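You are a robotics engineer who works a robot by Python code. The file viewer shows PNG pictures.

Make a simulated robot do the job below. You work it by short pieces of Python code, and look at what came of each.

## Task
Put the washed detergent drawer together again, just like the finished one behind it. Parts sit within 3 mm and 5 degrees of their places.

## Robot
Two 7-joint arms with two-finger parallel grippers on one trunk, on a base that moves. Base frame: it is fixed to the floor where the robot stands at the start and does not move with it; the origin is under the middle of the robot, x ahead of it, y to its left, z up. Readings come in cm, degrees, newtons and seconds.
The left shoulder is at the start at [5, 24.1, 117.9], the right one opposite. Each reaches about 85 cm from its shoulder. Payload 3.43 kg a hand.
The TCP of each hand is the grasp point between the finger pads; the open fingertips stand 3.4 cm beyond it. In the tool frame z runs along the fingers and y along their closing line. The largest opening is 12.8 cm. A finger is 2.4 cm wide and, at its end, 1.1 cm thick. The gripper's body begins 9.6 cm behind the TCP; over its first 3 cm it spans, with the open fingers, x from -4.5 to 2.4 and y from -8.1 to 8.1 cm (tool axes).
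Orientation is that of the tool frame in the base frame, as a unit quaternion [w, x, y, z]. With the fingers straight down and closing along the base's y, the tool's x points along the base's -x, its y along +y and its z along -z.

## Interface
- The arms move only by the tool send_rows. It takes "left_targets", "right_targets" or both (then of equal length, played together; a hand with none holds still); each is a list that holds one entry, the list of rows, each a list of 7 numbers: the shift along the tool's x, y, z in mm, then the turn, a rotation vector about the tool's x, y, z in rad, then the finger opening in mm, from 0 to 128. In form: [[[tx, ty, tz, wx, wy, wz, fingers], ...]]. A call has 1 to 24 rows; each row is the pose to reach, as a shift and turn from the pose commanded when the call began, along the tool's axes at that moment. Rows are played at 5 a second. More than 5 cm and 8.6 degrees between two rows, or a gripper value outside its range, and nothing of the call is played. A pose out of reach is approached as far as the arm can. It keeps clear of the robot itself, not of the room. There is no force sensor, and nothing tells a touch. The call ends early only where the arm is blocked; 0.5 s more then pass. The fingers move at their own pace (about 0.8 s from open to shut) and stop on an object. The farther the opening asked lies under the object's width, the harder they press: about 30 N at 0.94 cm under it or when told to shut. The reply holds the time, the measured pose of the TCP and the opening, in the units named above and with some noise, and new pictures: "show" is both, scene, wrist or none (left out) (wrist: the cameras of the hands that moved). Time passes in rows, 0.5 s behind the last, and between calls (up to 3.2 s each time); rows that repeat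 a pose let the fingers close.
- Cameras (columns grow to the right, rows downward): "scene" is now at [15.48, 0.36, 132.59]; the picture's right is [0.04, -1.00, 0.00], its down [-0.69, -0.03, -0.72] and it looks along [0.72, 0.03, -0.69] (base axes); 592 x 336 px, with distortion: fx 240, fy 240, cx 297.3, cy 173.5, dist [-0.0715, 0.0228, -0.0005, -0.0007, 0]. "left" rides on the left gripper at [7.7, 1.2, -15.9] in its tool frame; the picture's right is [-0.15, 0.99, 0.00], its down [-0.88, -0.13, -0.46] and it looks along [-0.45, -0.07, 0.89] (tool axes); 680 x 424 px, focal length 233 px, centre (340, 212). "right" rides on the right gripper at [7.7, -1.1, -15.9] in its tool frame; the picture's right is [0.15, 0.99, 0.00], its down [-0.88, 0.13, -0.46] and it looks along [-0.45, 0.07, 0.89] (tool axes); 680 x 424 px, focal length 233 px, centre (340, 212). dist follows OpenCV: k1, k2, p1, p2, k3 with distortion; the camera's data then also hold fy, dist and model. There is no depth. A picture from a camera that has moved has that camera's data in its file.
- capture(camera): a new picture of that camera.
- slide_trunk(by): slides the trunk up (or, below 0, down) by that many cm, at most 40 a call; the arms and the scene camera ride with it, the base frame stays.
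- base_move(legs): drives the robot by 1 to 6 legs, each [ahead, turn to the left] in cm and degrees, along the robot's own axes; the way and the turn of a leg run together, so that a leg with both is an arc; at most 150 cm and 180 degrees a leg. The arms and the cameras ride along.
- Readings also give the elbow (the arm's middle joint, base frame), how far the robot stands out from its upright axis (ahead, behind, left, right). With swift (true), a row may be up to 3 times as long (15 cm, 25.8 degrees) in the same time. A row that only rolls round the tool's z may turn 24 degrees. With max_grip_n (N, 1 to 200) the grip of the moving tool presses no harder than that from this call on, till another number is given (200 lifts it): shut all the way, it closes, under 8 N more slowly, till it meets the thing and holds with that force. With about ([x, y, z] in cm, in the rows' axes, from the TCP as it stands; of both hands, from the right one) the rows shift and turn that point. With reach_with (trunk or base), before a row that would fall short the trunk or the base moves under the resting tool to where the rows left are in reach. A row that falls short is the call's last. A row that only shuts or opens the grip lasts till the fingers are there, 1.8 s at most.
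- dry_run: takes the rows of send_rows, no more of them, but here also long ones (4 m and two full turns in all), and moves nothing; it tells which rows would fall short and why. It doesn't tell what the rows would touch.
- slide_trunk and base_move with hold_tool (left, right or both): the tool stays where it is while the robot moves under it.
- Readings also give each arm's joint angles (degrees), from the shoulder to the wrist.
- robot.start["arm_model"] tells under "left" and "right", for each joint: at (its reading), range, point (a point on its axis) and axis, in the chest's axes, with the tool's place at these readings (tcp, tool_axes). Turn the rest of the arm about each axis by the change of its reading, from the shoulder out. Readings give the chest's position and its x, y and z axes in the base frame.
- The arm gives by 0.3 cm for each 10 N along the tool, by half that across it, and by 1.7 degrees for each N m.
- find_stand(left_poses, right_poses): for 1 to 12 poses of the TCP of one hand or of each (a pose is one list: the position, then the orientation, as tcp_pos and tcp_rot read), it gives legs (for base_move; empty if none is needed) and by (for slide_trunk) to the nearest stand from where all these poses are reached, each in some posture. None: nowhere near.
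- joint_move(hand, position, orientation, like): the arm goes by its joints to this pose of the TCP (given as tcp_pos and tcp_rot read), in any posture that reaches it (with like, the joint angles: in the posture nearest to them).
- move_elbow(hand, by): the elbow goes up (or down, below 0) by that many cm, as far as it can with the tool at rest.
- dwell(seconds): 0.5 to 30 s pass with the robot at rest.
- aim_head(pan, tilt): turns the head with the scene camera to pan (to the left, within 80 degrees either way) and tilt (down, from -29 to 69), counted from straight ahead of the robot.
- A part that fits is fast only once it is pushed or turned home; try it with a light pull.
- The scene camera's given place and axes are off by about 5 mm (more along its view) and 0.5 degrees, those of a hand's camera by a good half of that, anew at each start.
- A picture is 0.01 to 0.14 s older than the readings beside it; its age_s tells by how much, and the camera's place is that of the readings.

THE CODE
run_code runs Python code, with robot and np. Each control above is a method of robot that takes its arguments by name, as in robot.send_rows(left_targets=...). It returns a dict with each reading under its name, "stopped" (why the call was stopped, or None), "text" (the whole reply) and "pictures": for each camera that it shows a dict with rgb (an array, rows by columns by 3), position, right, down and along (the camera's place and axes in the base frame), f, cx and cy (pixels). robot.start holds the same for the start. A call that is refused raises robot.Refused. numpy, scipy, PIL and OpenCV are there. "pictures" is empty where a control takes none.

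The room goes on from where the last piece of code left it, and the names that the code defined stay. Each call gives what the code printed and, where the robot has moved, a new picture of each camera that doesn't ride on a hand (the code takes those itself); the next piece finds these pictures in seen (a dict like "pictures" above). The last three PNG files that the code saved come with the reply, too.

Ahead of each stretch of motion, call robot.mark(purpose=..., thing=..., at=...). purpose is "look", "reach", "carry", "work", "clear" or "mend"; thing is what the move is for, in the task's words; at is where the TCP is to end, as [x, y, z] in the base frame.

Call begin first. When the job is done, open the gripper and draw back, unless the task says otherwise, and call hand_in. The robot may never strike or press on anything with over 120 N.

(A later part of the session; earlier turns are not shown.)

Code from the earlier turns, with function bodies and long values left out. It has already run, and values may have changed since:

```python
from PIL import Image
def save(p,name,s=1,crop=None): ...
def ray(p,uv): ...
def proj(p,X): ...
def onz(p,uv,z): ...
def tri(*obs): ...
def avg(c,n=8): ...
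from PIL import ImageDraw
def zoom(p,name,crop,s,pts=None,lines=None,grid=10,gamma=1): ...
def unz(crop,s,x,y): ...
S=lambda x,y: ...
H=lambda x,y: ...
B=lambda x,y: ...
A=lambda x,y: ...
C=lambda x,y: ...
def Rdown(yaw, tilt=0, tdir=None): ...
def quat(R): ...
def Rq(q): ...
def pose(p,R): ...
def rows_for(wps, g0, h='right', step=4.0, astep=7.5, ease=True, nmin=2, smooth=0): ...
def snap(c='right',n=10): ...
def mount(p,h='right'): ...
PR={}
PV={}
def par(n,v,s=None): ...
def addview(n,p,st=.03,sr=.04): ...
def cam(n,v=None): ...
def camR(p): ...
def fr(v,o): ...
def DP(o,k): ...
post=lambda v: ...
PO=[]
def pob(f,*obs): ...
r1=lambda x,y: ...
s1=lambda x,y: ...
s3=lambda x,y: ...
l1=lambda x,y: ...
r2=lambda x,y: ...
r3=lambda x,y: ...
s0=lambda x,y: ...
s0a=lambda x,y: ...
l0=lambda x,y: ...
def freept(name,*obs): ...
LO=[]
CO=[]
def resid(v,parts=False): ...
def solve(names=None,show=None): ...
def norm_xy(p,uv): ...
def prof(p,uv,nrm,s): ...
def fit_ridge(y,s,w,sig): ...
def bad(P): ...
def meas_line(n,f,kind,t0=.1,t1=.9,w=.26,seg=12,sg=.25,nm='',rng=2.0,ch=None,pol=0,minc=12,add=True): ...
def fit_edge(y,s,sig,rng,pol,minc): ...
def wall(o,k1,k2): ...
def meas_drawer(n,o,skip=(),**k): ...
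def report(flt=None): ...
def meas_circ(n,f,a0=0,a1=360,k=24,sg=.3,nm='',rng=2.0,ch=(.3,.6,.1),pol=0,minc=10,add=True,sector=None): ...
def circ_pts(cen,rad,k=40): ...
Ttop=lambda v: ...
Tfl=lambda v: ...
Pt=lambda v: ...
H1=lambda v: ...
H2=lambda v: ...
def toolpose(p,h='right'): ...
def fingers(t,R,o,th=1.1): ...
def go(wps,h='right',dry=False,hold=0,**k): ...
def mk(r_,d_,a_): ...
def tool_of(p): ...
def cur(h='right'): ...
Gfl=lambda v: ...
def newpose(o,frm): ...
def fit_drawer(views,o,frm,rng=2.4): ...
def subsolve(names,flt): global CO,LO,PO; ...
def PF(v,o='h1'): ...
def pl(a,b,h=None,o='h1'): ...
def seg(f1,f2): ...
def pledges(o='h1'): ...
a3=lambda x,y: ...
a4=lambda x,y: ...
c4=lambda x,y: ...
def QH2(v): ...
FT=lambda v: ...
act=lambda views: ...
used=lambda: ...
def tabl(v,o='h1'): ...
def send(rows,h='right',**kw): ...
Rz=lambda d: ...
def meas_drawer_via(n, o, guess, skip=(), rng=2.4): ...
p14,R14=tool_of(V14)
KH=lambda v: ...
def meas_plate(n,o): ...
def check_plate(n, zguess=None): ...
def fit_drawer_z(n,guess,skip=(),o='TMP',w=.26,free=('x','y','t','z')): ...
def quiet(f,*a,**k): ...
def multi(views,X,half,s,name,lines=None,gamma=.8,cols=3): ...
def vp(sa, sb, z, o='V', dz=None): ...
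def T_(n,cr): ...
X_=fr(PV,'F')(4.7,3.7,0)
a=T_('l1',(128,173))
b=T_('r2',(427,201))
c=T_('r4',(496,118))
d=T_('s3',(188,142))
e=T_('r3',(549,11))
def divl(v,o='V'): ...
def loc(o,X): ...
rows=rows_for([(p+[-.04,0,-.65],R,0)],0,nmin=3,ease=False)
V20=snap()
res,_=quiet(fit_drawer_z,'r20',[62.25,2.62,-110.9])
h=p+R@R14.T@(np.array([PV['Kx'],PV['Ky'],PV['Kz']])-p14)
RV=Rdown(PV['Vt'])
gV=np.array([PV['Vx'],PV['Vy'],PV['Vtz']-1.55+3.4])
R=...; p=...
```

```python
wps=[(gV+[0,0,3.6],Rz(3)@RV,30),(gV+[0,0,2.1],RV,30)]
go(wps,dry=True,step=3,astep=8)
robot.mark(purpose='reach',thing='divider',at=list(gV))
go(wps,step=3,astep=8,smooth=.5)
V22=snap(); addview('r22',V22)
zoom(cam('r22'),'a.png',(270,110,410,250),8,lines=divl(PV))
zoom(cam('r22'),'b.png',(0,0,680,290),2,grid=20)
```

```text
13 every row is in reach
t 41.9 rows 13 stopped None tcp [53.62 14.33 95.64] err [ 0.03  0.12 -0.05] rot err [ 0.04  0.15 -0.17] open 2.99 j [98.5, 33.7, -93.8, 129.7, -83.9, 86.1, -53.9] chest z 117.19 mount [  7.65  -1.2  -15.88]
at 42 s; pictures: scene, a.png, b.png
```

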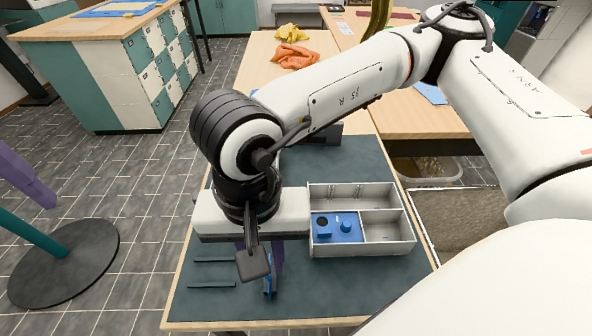

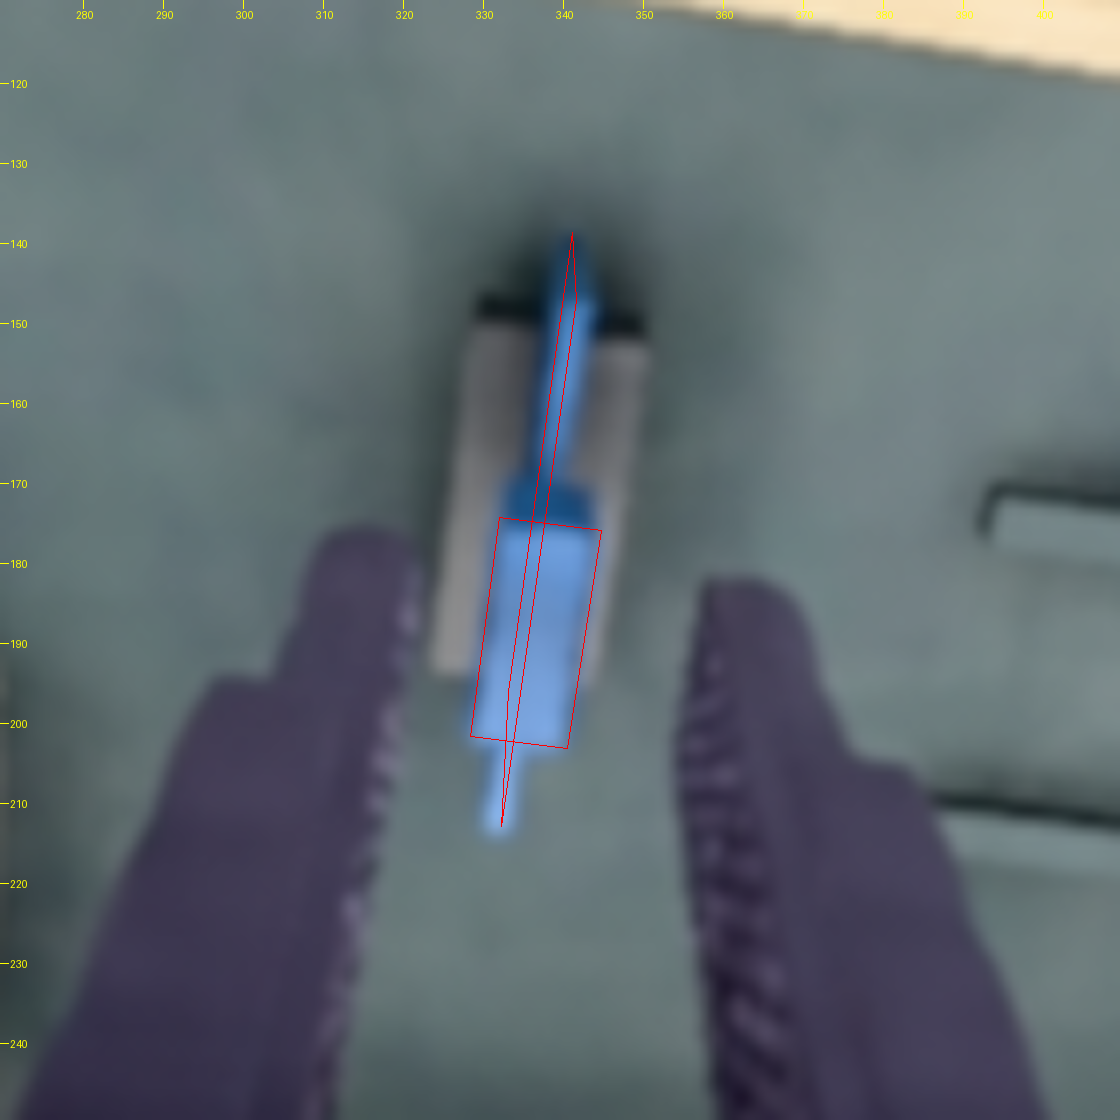

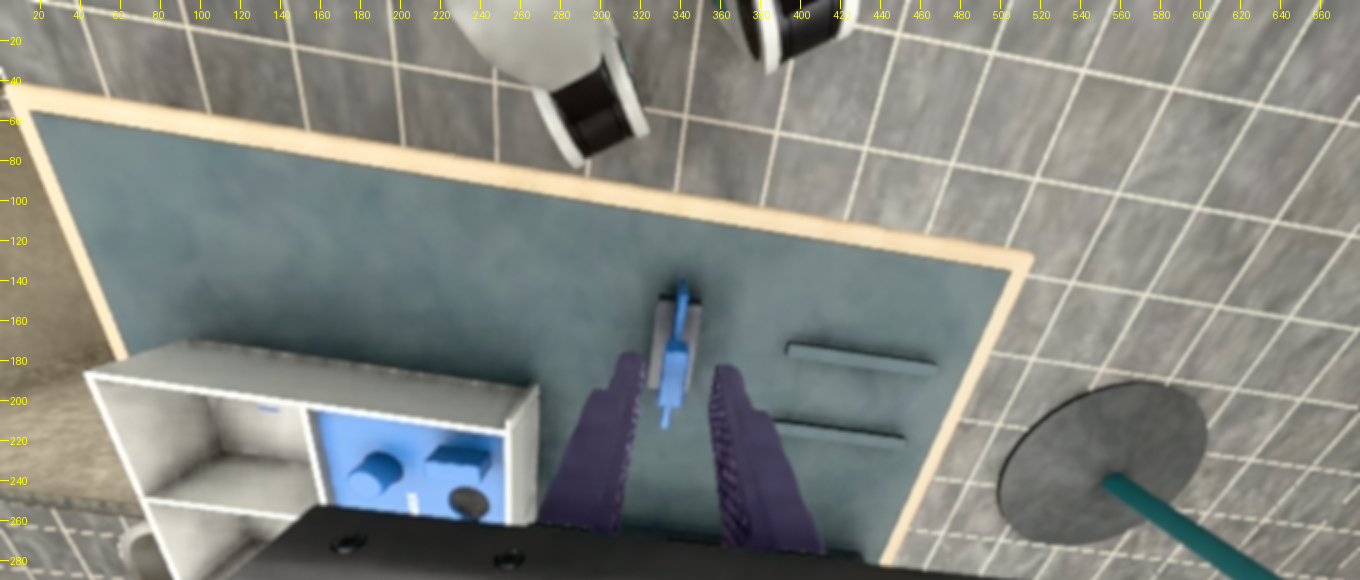

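```python
rows=rows_for([(gV+[.02,-.02,0],RV,22)],30,step=1.0)
rows+=[rows[-1][:6]+[0]]*2
send(rows)
V23=snap(); addview('r23',V23); print(cur()[0]-gV)
zoom(cam('r23'),'a.png',(290,120,390,240),9,lines=divl(PV))
```

```text
t 44.0 rows 6 stopped None tcp [53.71 14.18 93.52] open 1.07 j [95.9, 33.7, -96.9, 129.9, -88.5, 84.1, -53.7] chest z 117.68
[ 0.12 -0.03 -0.06]
at 44 s; pictures: scene, a.png
```

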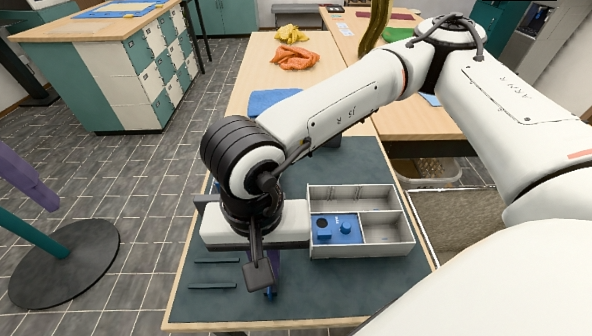

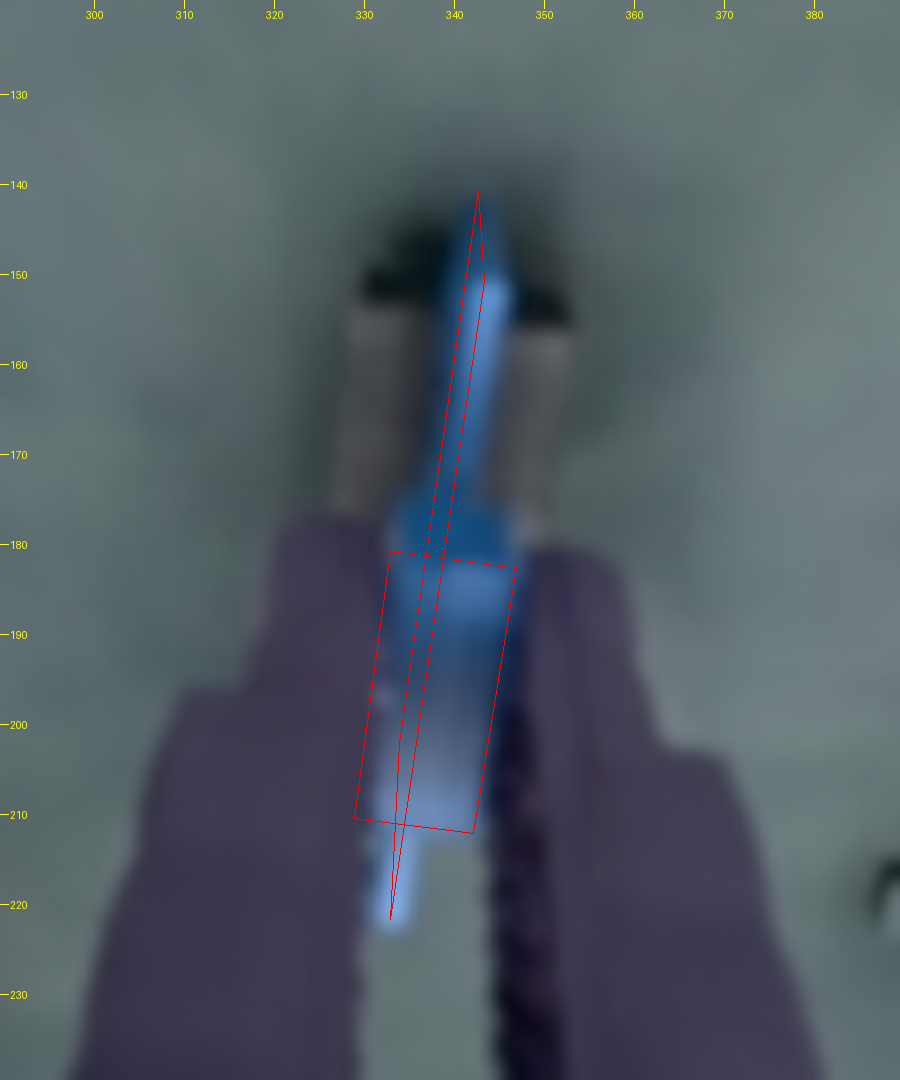

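```python
res,_=quiet(fit_drawer_z,'r21',[62.2,2.62,-110.9],free=()); print(res)
res2,_=quiet(fit_drawer_z,'r22',res[:3],free=()); print(res2)
for k,x in zip('xyt',res): par('E21'+k,x)
p23,R23=tool_of(V23); dth=(PV['E21t']+90)-PV['Vt']+.25
V0=np.array([PV['Vx'],PV['Vy'],PV['Vb']])+RV@np.array([-.05,0,0])
slot=fr(PV,'E21')(5.47,3.69,91.5); RS=Rz(dth)@R23; tg=slot-Rz(dth)@(V0-p23); print(dth,tg)
wps=[(p23+[0,0,4],R23,0),(p23+[1.5,-2.6,7.8],R23,0),(tg+[0,0,1.6],RS,0),(tg,RS,0)]
robot.mark(purpose='carry',thing='divider',at=[tg[0],tg[1],94.0])
go(wps,step=2.8,smooth=.5)
V24=snap(); addview('r24',V24); S24=snap('scene'); addview('s24',S24)
zoom(cam('r24'),'a.png',(260,70,420,230),8)
zoom(cam('s24'),'b.png',(290,140,430,270),7)
```

```text
[62.2376590849267, 2.596856917450151, -110.66145915251218, 90.70914406471998]
[62.15974486146202, 2.66280736455406, -110.49658432455074, 90.70914406471998]
-1.1784309297419675 [63.83 -3.84 99.65]
t 46.9 rows 12 stopped None tcp [63.69 -3.63 99.95] err [-0.14  0.21  0.29] rot err [-0.38 -0.02  0.37] open 1.07 j [99.5, 68.5, -89.2, 122.4, -82.0, 96.6, -94.3] chest z 117.67 mount [  7.65  -1.2  -15.88]
at 47 s; pictures: scene, a.png, b.png
```

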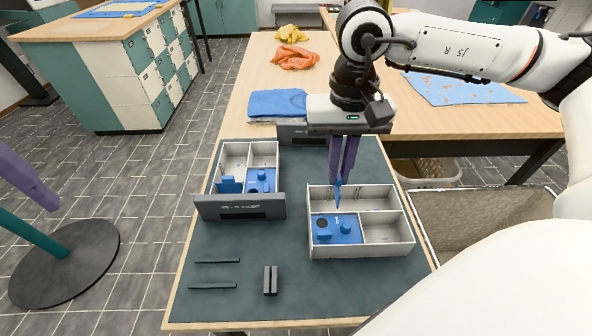

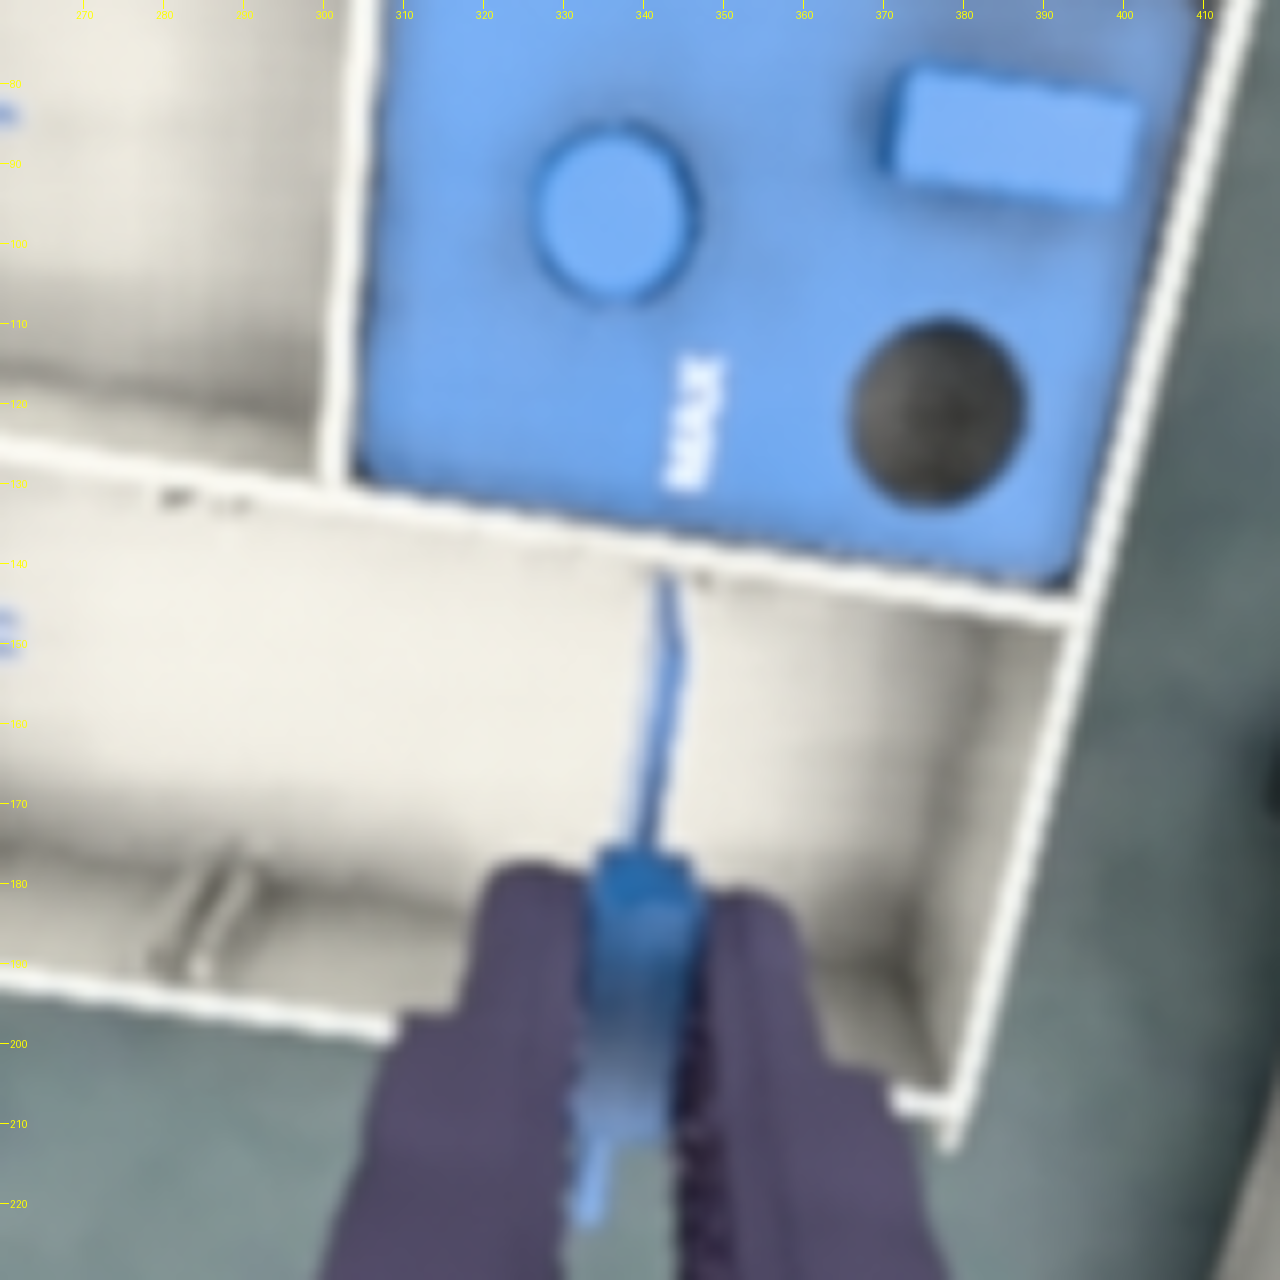

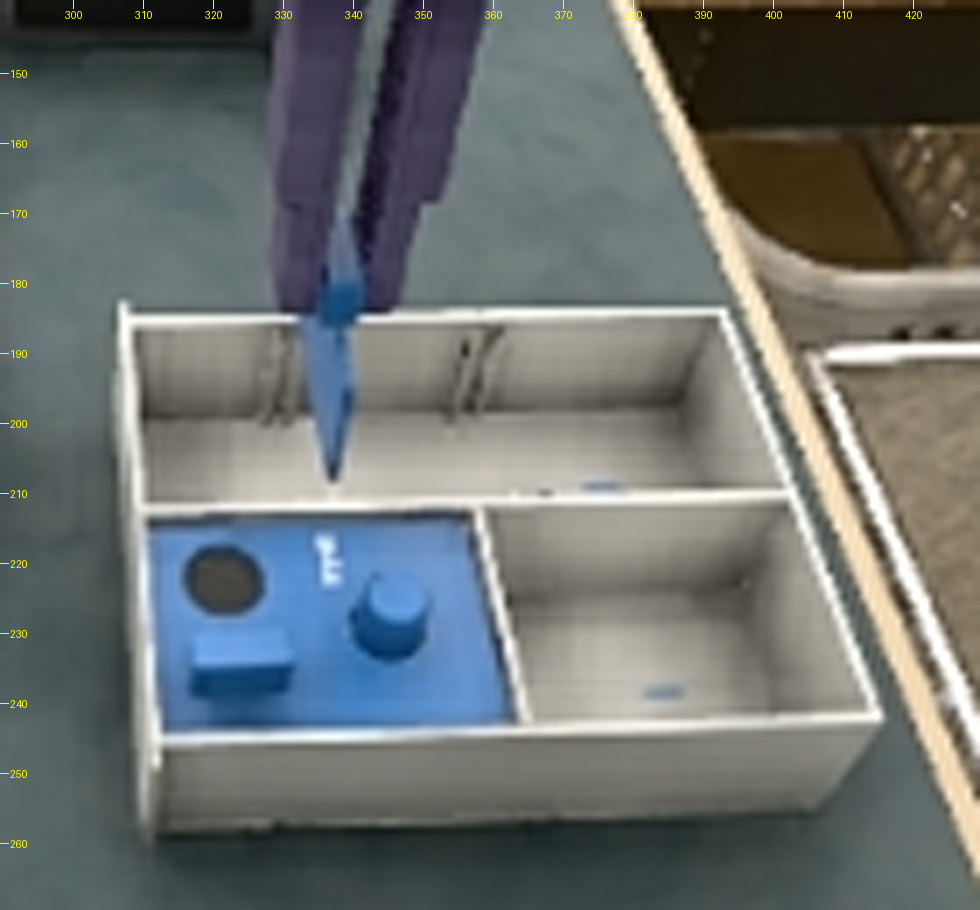

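```python
# divider in the camera frame, from the picture taken as it still stood in its holder
keepPO=list(PO); PO.clear()
par('Wx',PV['Vx']);par('Wy',PV['Vy']);par('Wt',PV['Vt']);par('Wdz',0)
pob(vp(-1,0,'Vh','W'),('r23',(343.9,150.5))); pob(vp(1,0,'Vh','W'),('r23',(333.0,222.6))); pob(vp(-1,0,'Vb','W'),('r23',(342.5,141.0)))
l_,c_=LO,CO; LO=[];CO=[]; solve(['Wx','Wy','Wt']); print(resid(PV)); LO,CO=l_,c_; PO[:]=keepPO
def to_cam(n,X): c=cam(n); return (np.array(X)-c['position'])@c['R'].T
def from_cam(n,Xc): c=cam(n); return np.array(Xc)@c['R']+c['position']
DIVC=to_cam('r23',[vp(-1,0,'Vb','W')(PV),vp(1,0,'Vb','W')(PV),vp(1,0,'Vh','W')(PV),vp(-1,0,'Vh','W')(PV)])
def check_div(n,guess):
    res,L_=quiet(fit_drawer_z,n,guess)
    for k,x in zip('xyt',res): par('Dn'+k,x)
    Xs=from_cam(n,DIVC); ab=np.array([loc('Dn',x) for x in Xs]); print('drawer',np.array(res)); print(np.c_[ab,Xs[:,2]-res[3]])
    F=fr(PV,'Dn'); c=Xs[:2].mean(0); e=F(5.47,3.69,c[2])-c; turn=-np.degrees(np.arctan2(-(ab[1,0]-ab[0,0]),ab[1,1]-ab[0,1]))
    print('shift',e,'turn',turn)
    zoom(cam(n),'a.png',(260,100,420,260),7,lines=L_+[list(Xs)+[Xs[0]]]+[[F(a,b,90.5),F(a,b+.3,90.5)] for a in(4.98,5.96) for b in (.12,7.0)])
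    for k in 'xyt': PV.pop('Dn'+k); PR.pop('Dn'+k)
    return e,turn,res
e24=check_div('r24',[62.2,2.62,-110.66])
```

```text
rms 0.44159644124571473
Wx=53.61±0.06  Wy=14.22±0.06  Wt=-19.25±0.98
[-0.34  0.55  0.09 -0.8   0.32  0.02]
drawer [  62.26    2.84 -110.49   90.78]
[[5.64 0.08 1.01]
 [5.58 6.94 1.02]
 [5.56 6.93 5.54]
 [5.61 0.07 5.52]]
shift [0.22 0.07 0.  ] turn -0.43779894268948955
at 47 s; pictures: a.png
```

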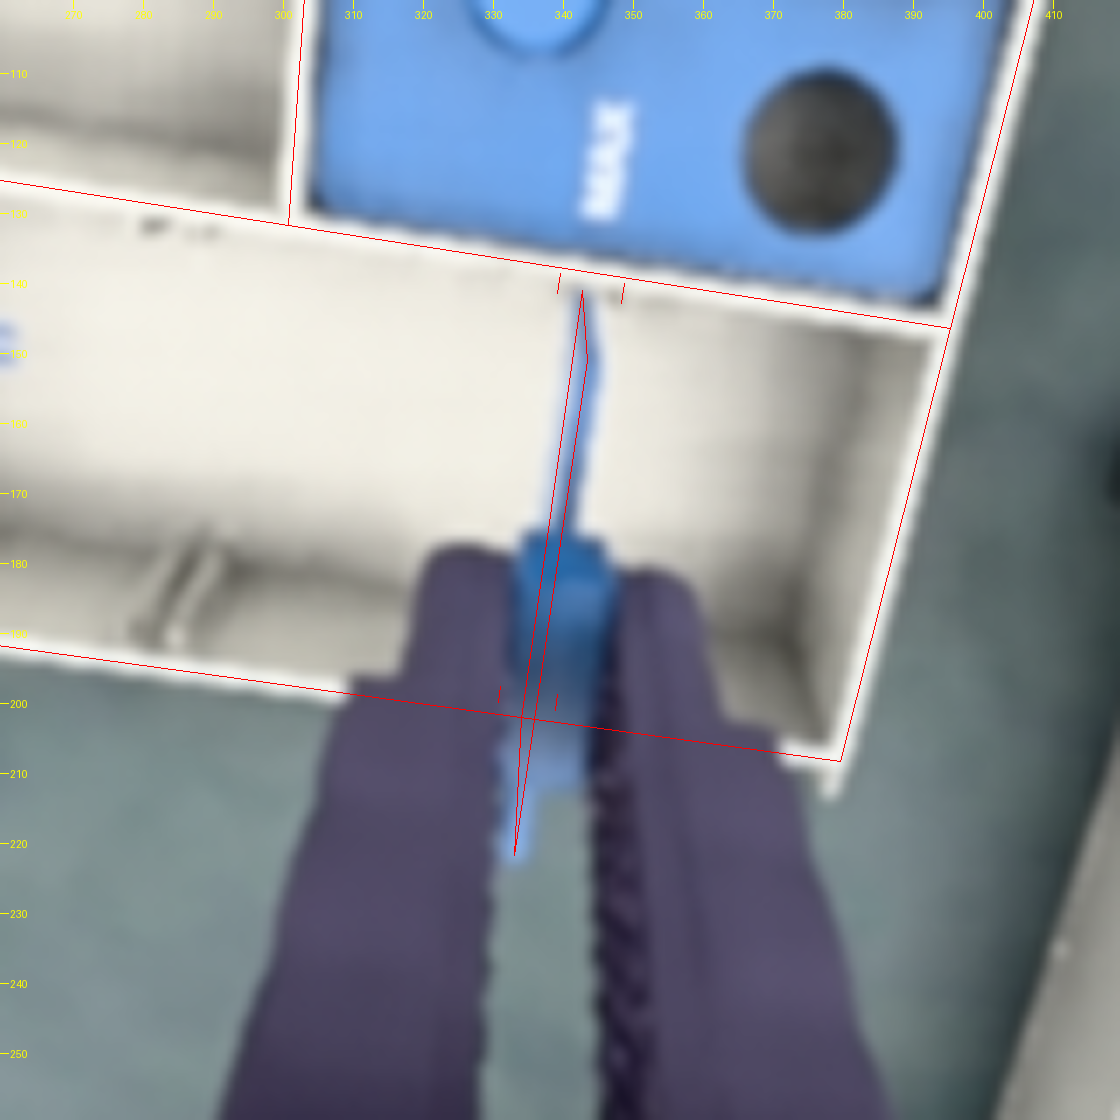

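```python
p,R=cur()
go([(p+[.17,.04,-.75],Rz(-.4)@R,0)],nmin=3)
V25=snap(); addview('r25',V25); e25=check_div('r25',[62.2,2.7,-110.6])
```

```text
t 47.7 rows 3 stopped None tcp [63.78 -3.8  99.18] err [-0.08 -0.21 -0.02] rot err [-0.04  0.07 -0.1 ] open 1.07 j [98.6, 68.3, -89.7, 122.1, -83.0, 95.7, -94.0] chest z 117.67 mount [  7.65  -1.2  -15.88]
drawer [  62.1     2.65 -110.45   90.79]
[[5.5  0.29 0.23]
 [5.52 7.16 0.24]
 [5.48 7.15 4.76]
 [5.47 0.29 4.75]]
shift [-0.02  0.05  0.  ] turn 0.10253143481598788
at 48 s; pictures: scene, a.png
```

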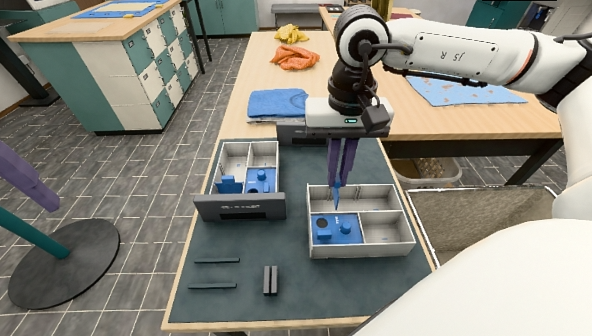

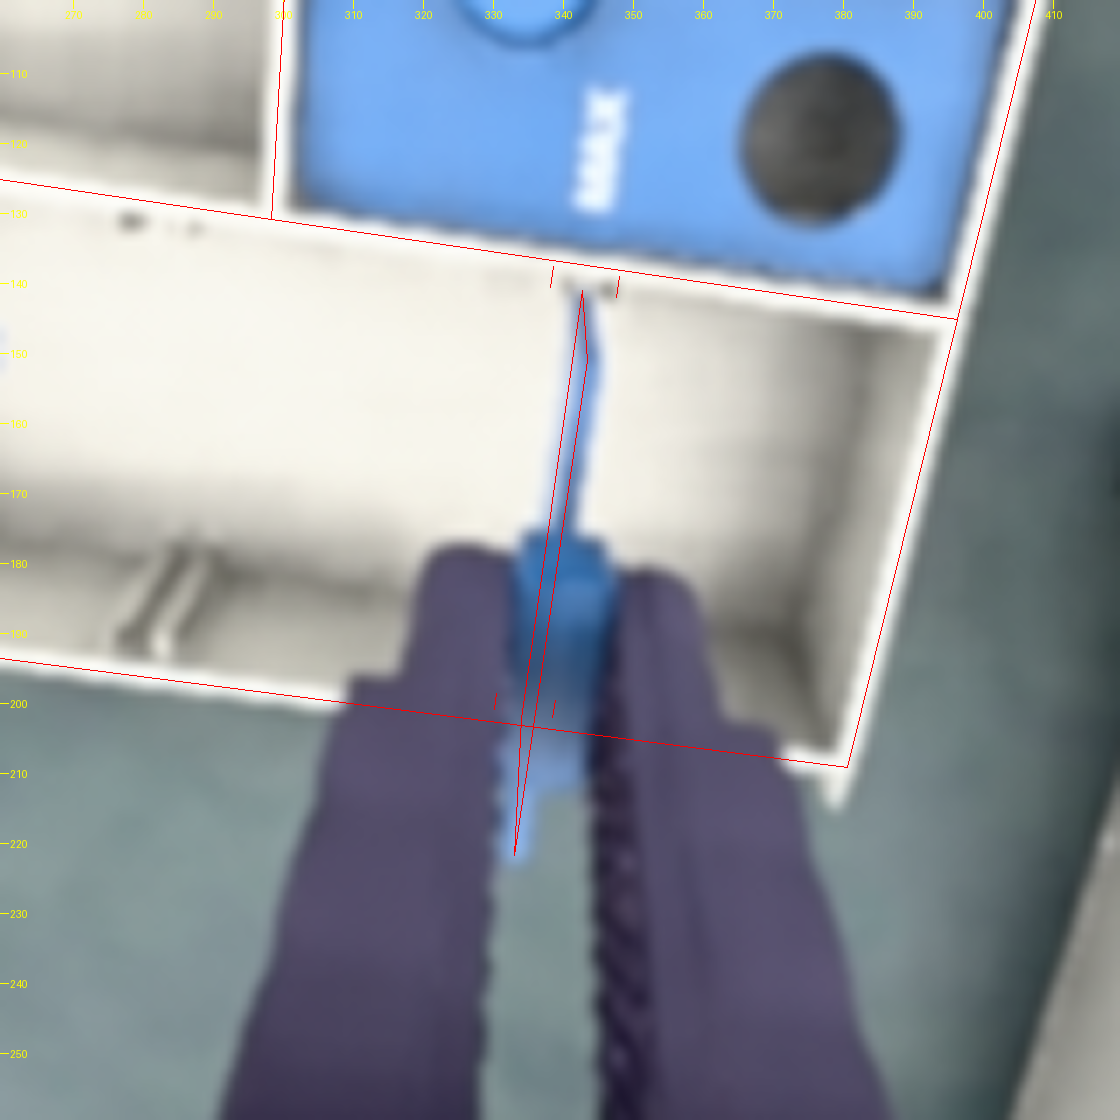

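```python
p,R=cur()
go([(p+[-.03,.03,-1.7],R,0)],step=.45,ease=False)
V26=snap(); addview('r26',V26); e26=check_div('r26',[62.15,2.65,-110.5])
```

```text
t 48.8 rows 4 stopped None tcp [63.87 -3.63 97.36] err [ 0.13  0.14 -0.12] rot err [ 0.12 -0.   -0.06] open 1.07 j [96.4, 68.5, -90.6, 122.5, -85.2, 93.6, -94.0] chest z 117.67 mount [  7.65  -1.2  -15.88]
drawer [  62.22    2.77 -110.63   90.63]
[[ 5.44  0.27 -1.43]
 [ 5.44  7.13 -1.42]
 [ 5.41  7.13  3.1 ]
 [ 5.41  0.26  3.09]]
shift [-0.02 -0.03  0.  ] turn -0.012352351905509746
at 49 s; pictures: scene, a.png
```

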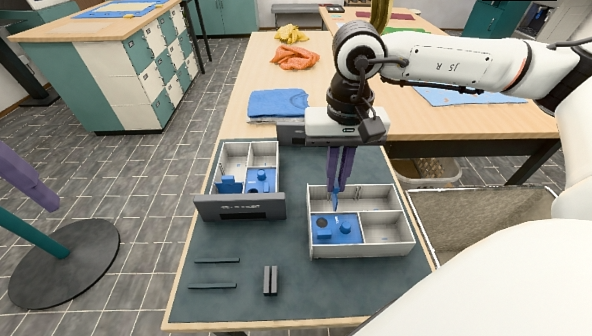

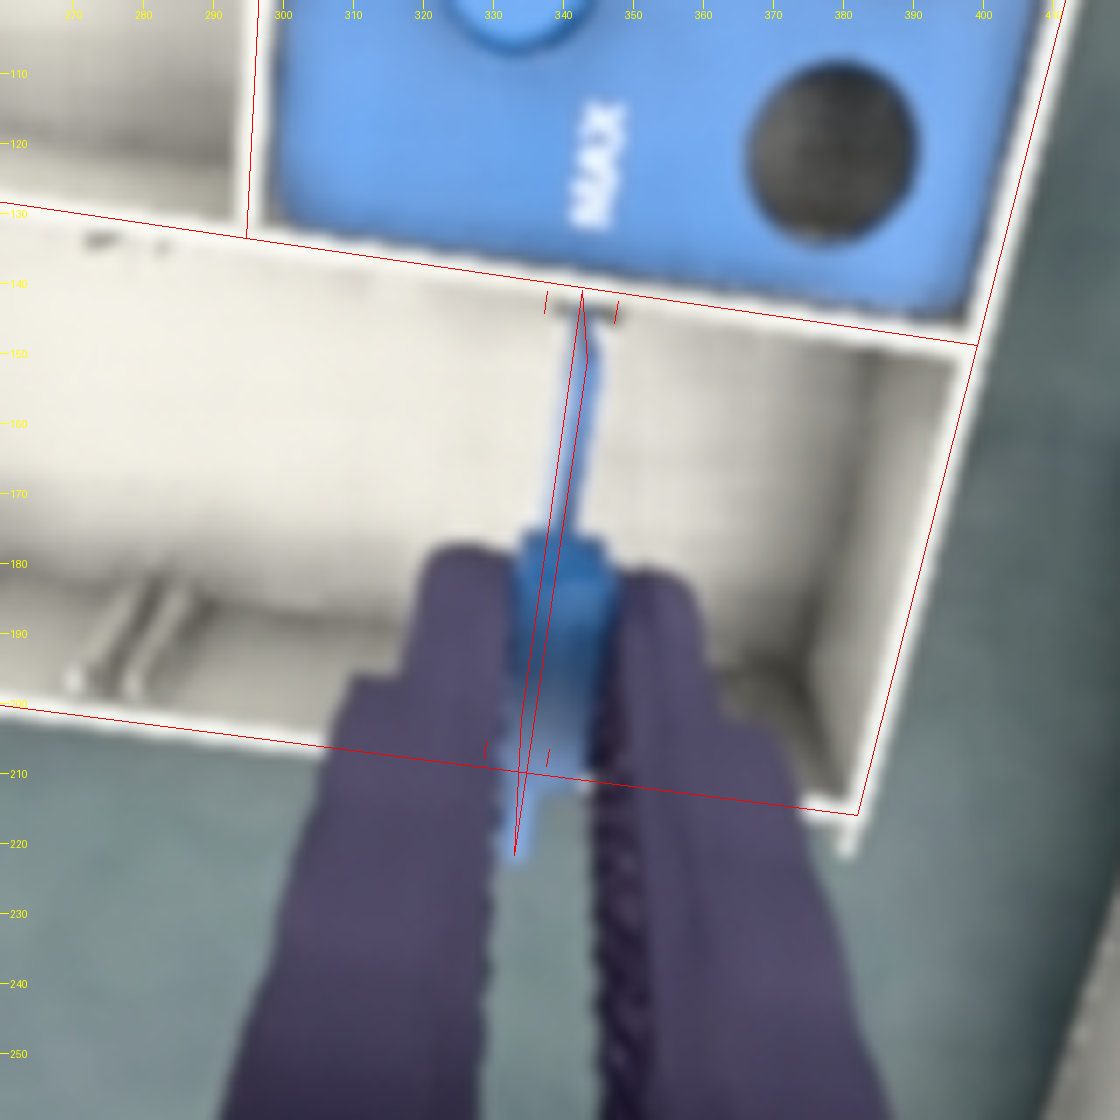

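```python
p,R=cur()
robot.mark(purpose='work',thing='divider',at=[p[0],p[1],p[2]-3.5])
go([(p+[-.02,-.02,-4.2],R,0)],step=.7)
V27=snap(); addview('r27',V27); e27=check_div('r27',[62.2,2.7,-110.6])
print('finished blade top under rim',PV['Vh']+PV['Udz']-PV['zr'])
```

```text
t 50.7 rows 8 stopped None tcp [63.75 -3.57 93.93] err [-0.11  0.08  0.77] rot err [-0.07  0.06  0.06] open 1.07 j [91.8, 68.5, -92.6, 122.4, -89.9, 89.3, -94.2] chest z 117.83 mount [  7.65  -1.2  -15.88]
drawer [  62.07    2.79 -110.61   90.65]
[[ 5.41  0.27 -4.88]
 [ 5.4   7.13 -4.87]
 [ 5.37  7.13 -0.35]
 [ 5.38  0.26 -0.36]]
shift [-0.03 -0.06  0.  ] turn -0.054079207682087335
finished blade top under rim -0.4070785934263057
at 51 s; pictures: scene, a.png
```

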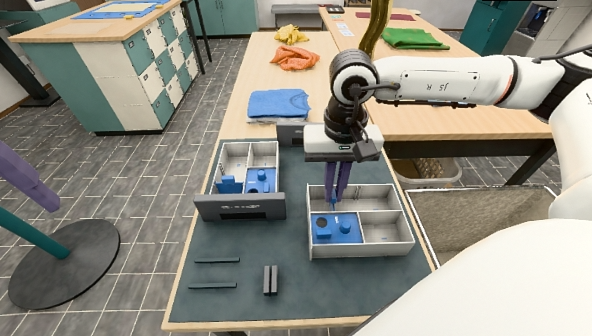

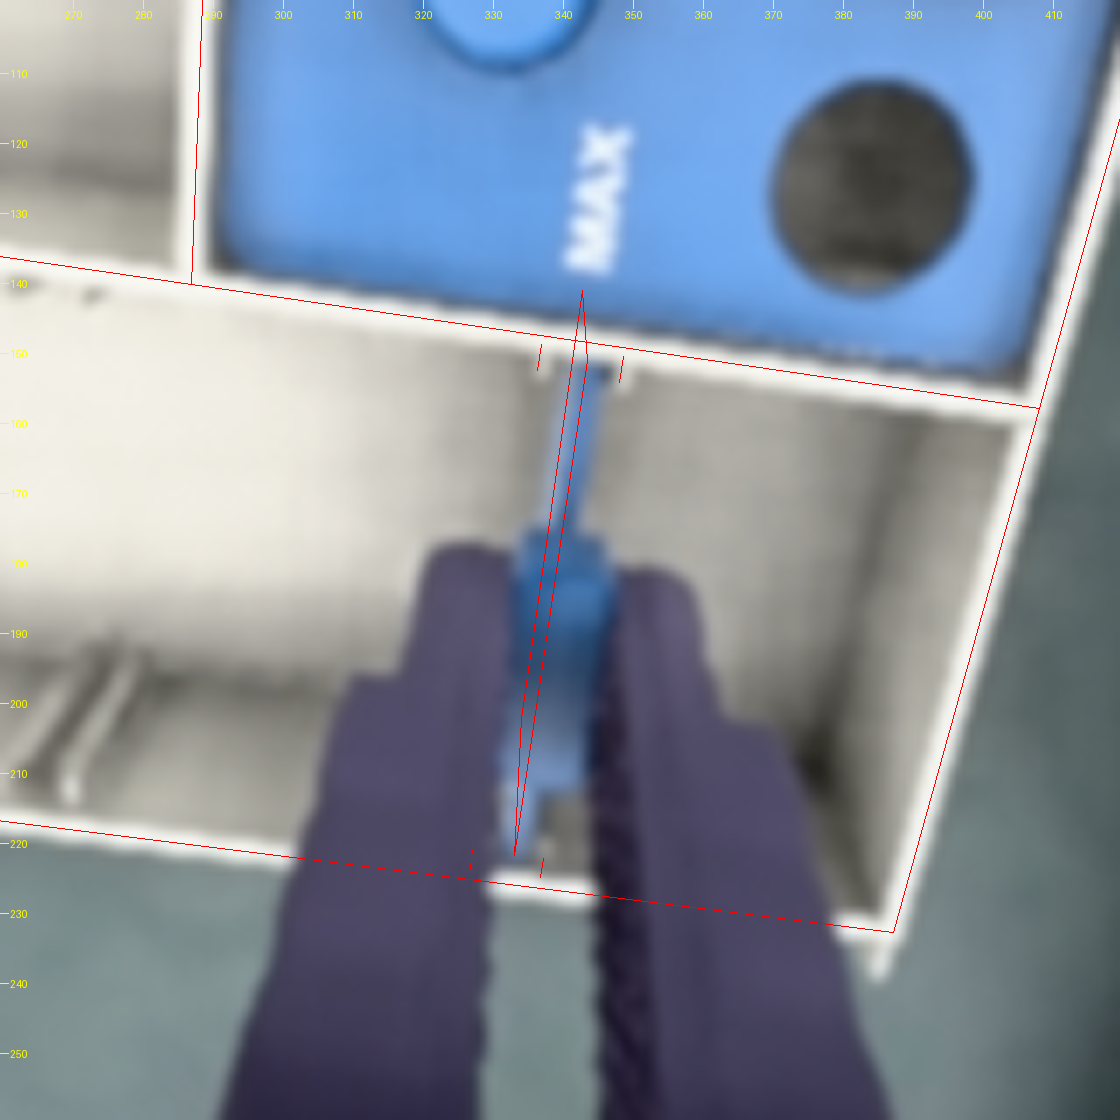

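```python
zoom(cam('r4'),'a.png',(380,0,680,130),5,gamma=.6)
multi(['r14','r18','r11','r6','r2','r27'],fr(PV,'F')(0,-8.5,89),42,6,'b.png',gamma=.6)
zoom(cam('r3'),'c.png',(235,175,435,265),7,gamma=.6)
```

```text
at 51 s; pictures: a.png, b.png, c.png
```

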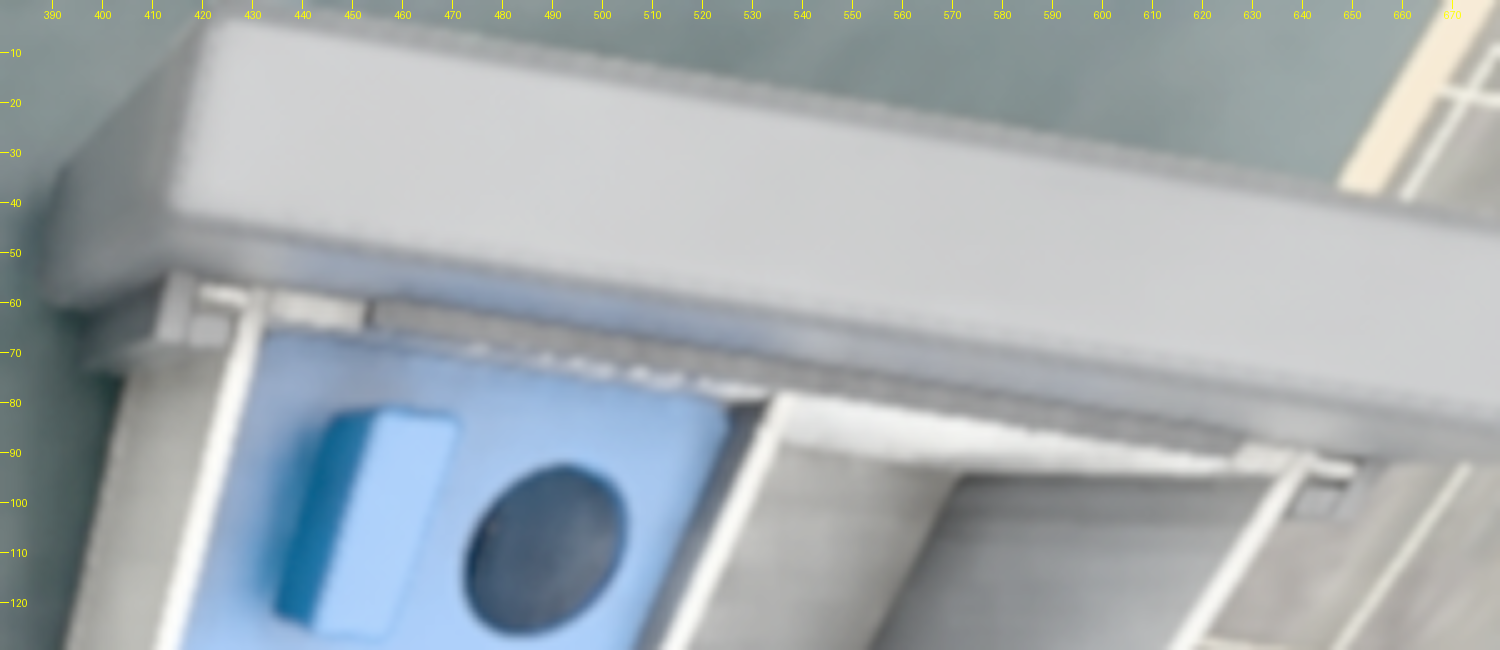

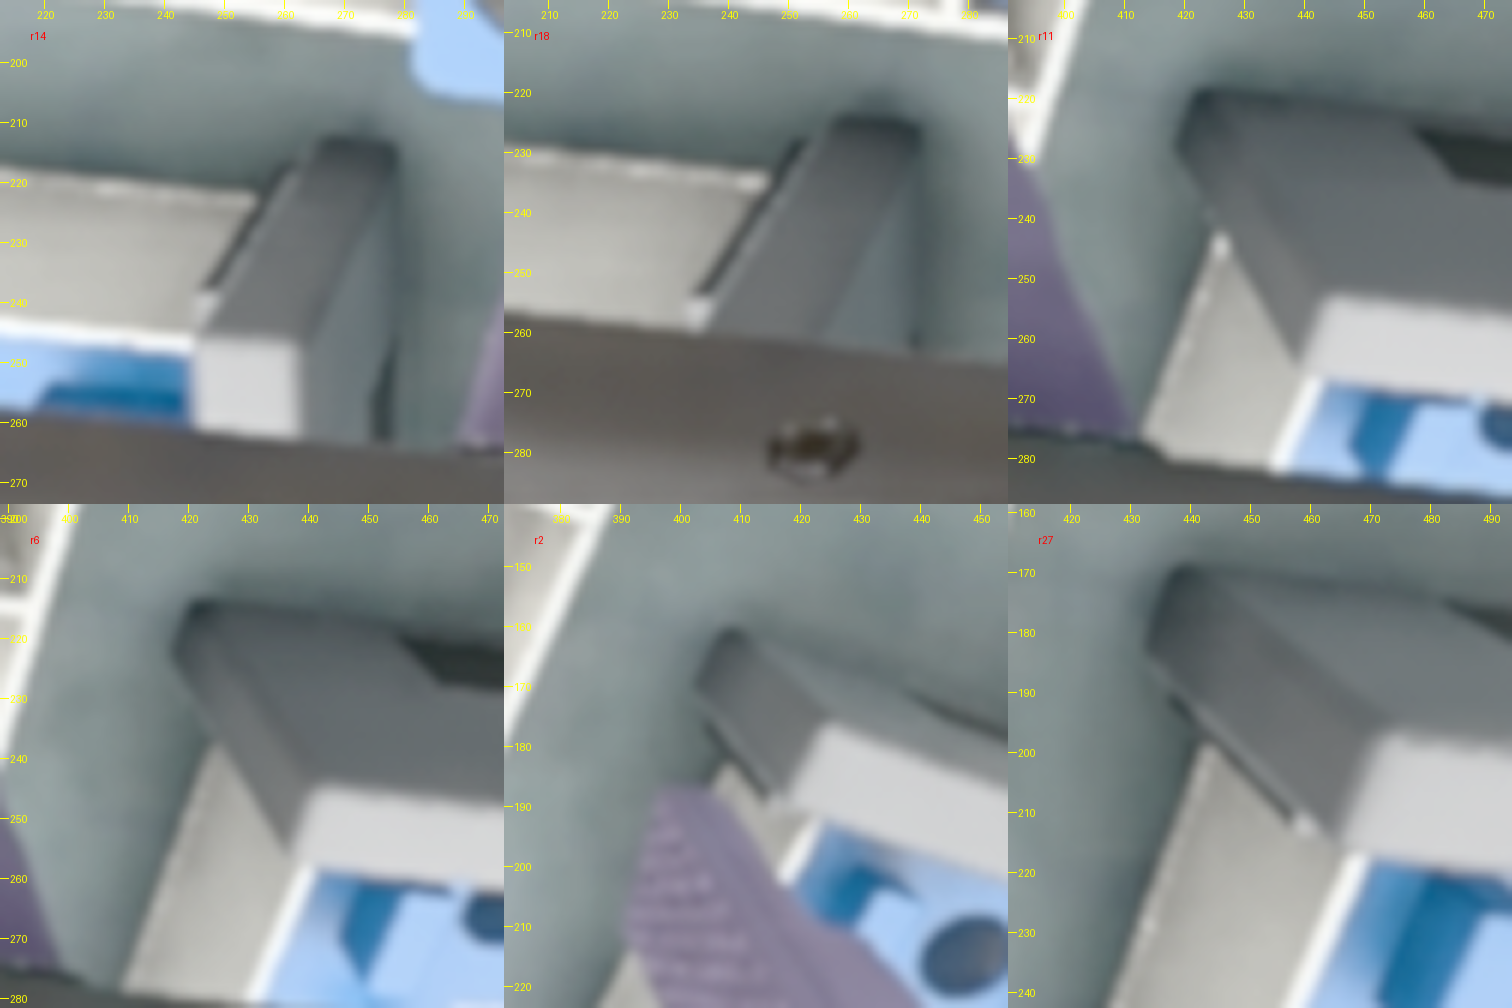

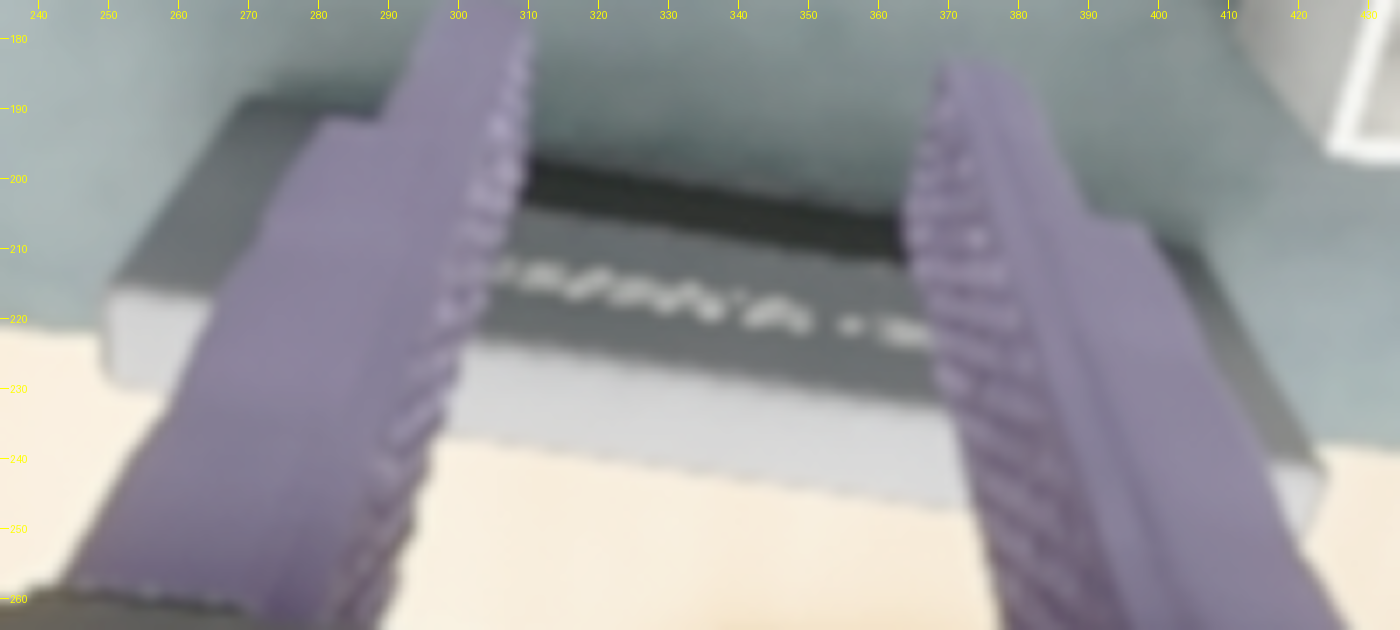

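```python
LO[:]=[x for x in LO if x[4]!='Ublade']
X_=fr(PV,'F')(-1.05,0,0); par('Mx',X_[0]);par('My',X_[1]);par('Mt',PV['Ft']);par('Mz',93.1)
par('Nx',88.0);par('Ny',-8.5);par('Nt',-23.5);par('Nz',93.1);par('Nw',9.45);par('Nd',.78)
def npn(o,sa,sb,dz=0): return lambda v:fr(v,o)(sa*v['Nd'],sb*v['Nw'],v[o+'z']+dz)
def nedges(o): return {'front':seg(npn(o,-1,-1),npn(o,-1,1)),'back':seg(npn(o,1,-1),npn(o,1,1)),'right':seg(npn(o,-1,-1),npn(o,1,-1)),'left':seg(npn(o,-1,1),npn(o,1,1))}
k4=lambda x,y:('r4',unz((380,0),5,x,y)); k3=lambda x,y:('r3',unz((235,175),7,x,y))
pob(npn('M',-1,-1),k4(215,15),r1(938,917),l1(390,128),s1(632,535),T_('r14',(213,190))(298,340),T_('r27',(410,159))(1382,735))
pob(npn('M',1,-1),k4(172,208),r1(915,950),l1(397,188),s1(628,498))
pob(npn('M',-1,1),r1(1328,1197),l1(1205,402),s1(82,547)); pob(npn('M',1,1),r1(1307,1222),l1(1200,453),s1(92,512))
pob(npn('N',-1,-1),k3(107,287),s3(977,99),s0(778,197)); pob(npn('N',1,-1),k3(110,385),s3(976,86)); pob(npn('N',-1,1),k3(1318,467),l1(565,930),s3(580,94),s0(290,92))
solve(['Mx','My','Mt','Mz','Nx','Ny','Nt','Nz','Nw','Nd'])
for it in range(2):
    LO[:]=[x for x in LO if x[4][0] not in 'MN']
    for n in ['r4','r2','r1','l1','r14','r11','r6','s3']:
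        for k,f in nedges('M').items():
            if k=='back' and n!='r4' and n!='r14':
                meas_line(n,f,'edge',.92,.99,nm='M'+k,sg=.5); continue
            meas_line(n,f,'edge',*((.04,.96) if k in('front','back') else (.25,.75)),nm='M'+k,sg=.5,seg=20)
    for n in ['r3','l1','s3','s0']:
        for k,f in nedges('N').items(): meas_line(n,f,'edge',*((.04,.96) if k in('front','back') else (.25,.75)),nm='N'+k,sg=.5,seg=12)
    solve(['Mx','My','Mt','Mz','Nx','Ny','Nt','Nz','Nw','Nd'])
report(lambda o:o[4][0] in 'MN')
print('finished panel in drawer frame',loc('F',[PV['Mx'],PV['My']]),PV['Mt']-PV['Ft'],PV['Mz']-PV['zr'])
F=fr(PV,'F')
zoom(cam('r4'),'a.png',(380,0,680,130),5,gamma=.6,lines=[f(PV) for f in nedges('M').values()]+[[F(0,-8.05,PV['zr']),F(0,8.05,PV['zr'])]])
zoom(cam('r3'),'c.png',(235,175,435,265),7,gamma=.6,lines=[f(PV) for f in nedges('N').values()])
for nm,q,z in [('flange end',(197,293),90.7),('side arm inner',(195,278),90.7),('side arm outer',(167,272),90.7),('arm back',(157,340),90.7),('hook in',(232,316),90.7),('hook front',(192,313),90.7),('hook back',(225,345),90.7),('stop',(372,297),91.0),('stop back',(368,327),91.0),('L flange',(1355,470),90.7),('L hook',(1305,487),90.7),('L hook2',(1335,517),90.7),('L arm',(1378,467),90.7)]:
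    print(nm,loc('F',onz(cam('r4'),k4(*q)[1],z)))
```

```text
rms 0.9546097697380698
Mx=69.55±0.05  My=15.41±0.04  Mt=-19.41±0.30  Mz=93.08±0.06  Nx=88.20±0.09  Ny=-8.79±0.07  Nt=-23.52±0.44  Nz=92.89±0.12  Nw=9.33±0.03  Nd=0.81±0.02
rms 0.9527157623167092
Mx=69.61±0.01  My=15.42±0.02  Mt=-19.66±0.06  Mz=93.06±0.01  Nx=88.14±0.04  Ny=-8.79±0.04  Nt=-23.65±0.31  Nz=93.04±0.04  Nw=9.39±0.02  Nd=0.82±0.00
rms 0.9487965985291015
Mx=69.61±0.01  My=15.43±0.02  Mt=-19.67±0.06  Mz=93.06±0.01  Nx=88.14±0.04  Ny=-8.76±0.04  Nt=-23.83±0.31  Nz=93.07±0.05  Nw=9.39±0.02  Nd=0.82±0.00
r4 Mfront:+0.22/0.05(10) Mback:-0.14/0.08(12) Mright:-0.16/0.00(1)
r2 Mfront:+0.02/0.11(6) Mback:+0.78/0.00(1) Mright:+0.21/0.00(1) Mleft:-1.22/0.00(1)
r1 Mfront:-0.27/0.07(4) Mback:-0.14/0.00(1) Mright:+0.08/0.00(1)
l1 Mfront:-0.25/0.18(6) Mback:+0.98/0.00(1) Mright:+0.25/0.00(1) Mleft:+0.85/0.00(1) Nfront:-0.38/0.19(6) Nback:+0.40/0.33(7) Nleft:-0.26/0.00(1)
r14 Mright:+0.47/0.00(1)
r11 Mfront:-0.09/0.02(7) Mback:+0.63/0.00(1) Mright:+0.24/0.00(1) Mleft:-0.44/0.00(1)
r6 Mfront:-0.16/0.04(7) Mback:+0.48/0.00(1) Mright:+0.19/0.00(1) Mleft:-1.09/0.00(1)
s3 Mfront:+0.09/0.09(4) Mright:+0.08/0.00(1) Mleft:+0.67/0.00(1) Nfront:-0.09/0.00(1) Nback:+1.00/0.00(1) Nright:-0.17/0.00(1) Nleft:+0.05/0.00(1)
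r3 Nfront:-0.76/0.02(4) Nback:+0.46/0.03(5) Nright:+0.36/0.00(1)
s0 Nfront:-0.00/0.03(4) Nback:+0.87/0.23(2) Nright:+0.75/0.00(1)
finished panel in drawer frame [-1.11  0.05] -0.09109174049406832 2.351267956278676
flange end [ 0.08 -8.15]
side arm inner [-0.07 -8.22]
side arm outer [-0.09 -8.6 ]
arm back [ 0.65 -8.52]
hook in [ 0.27 -7.63]
hook front [ 0.3  -8.15]
hook back [ 0.59 -7.62]
stop [-0.12 -6.01]
stop back [ 0.2  -5.95]
L flange [0.05 8.19]
L hook [0.33 7.66]
L hook2 [0.62 8.34]
L arm [-0.02  8.47]
at 51 s; pictures: a.png, c.png
```

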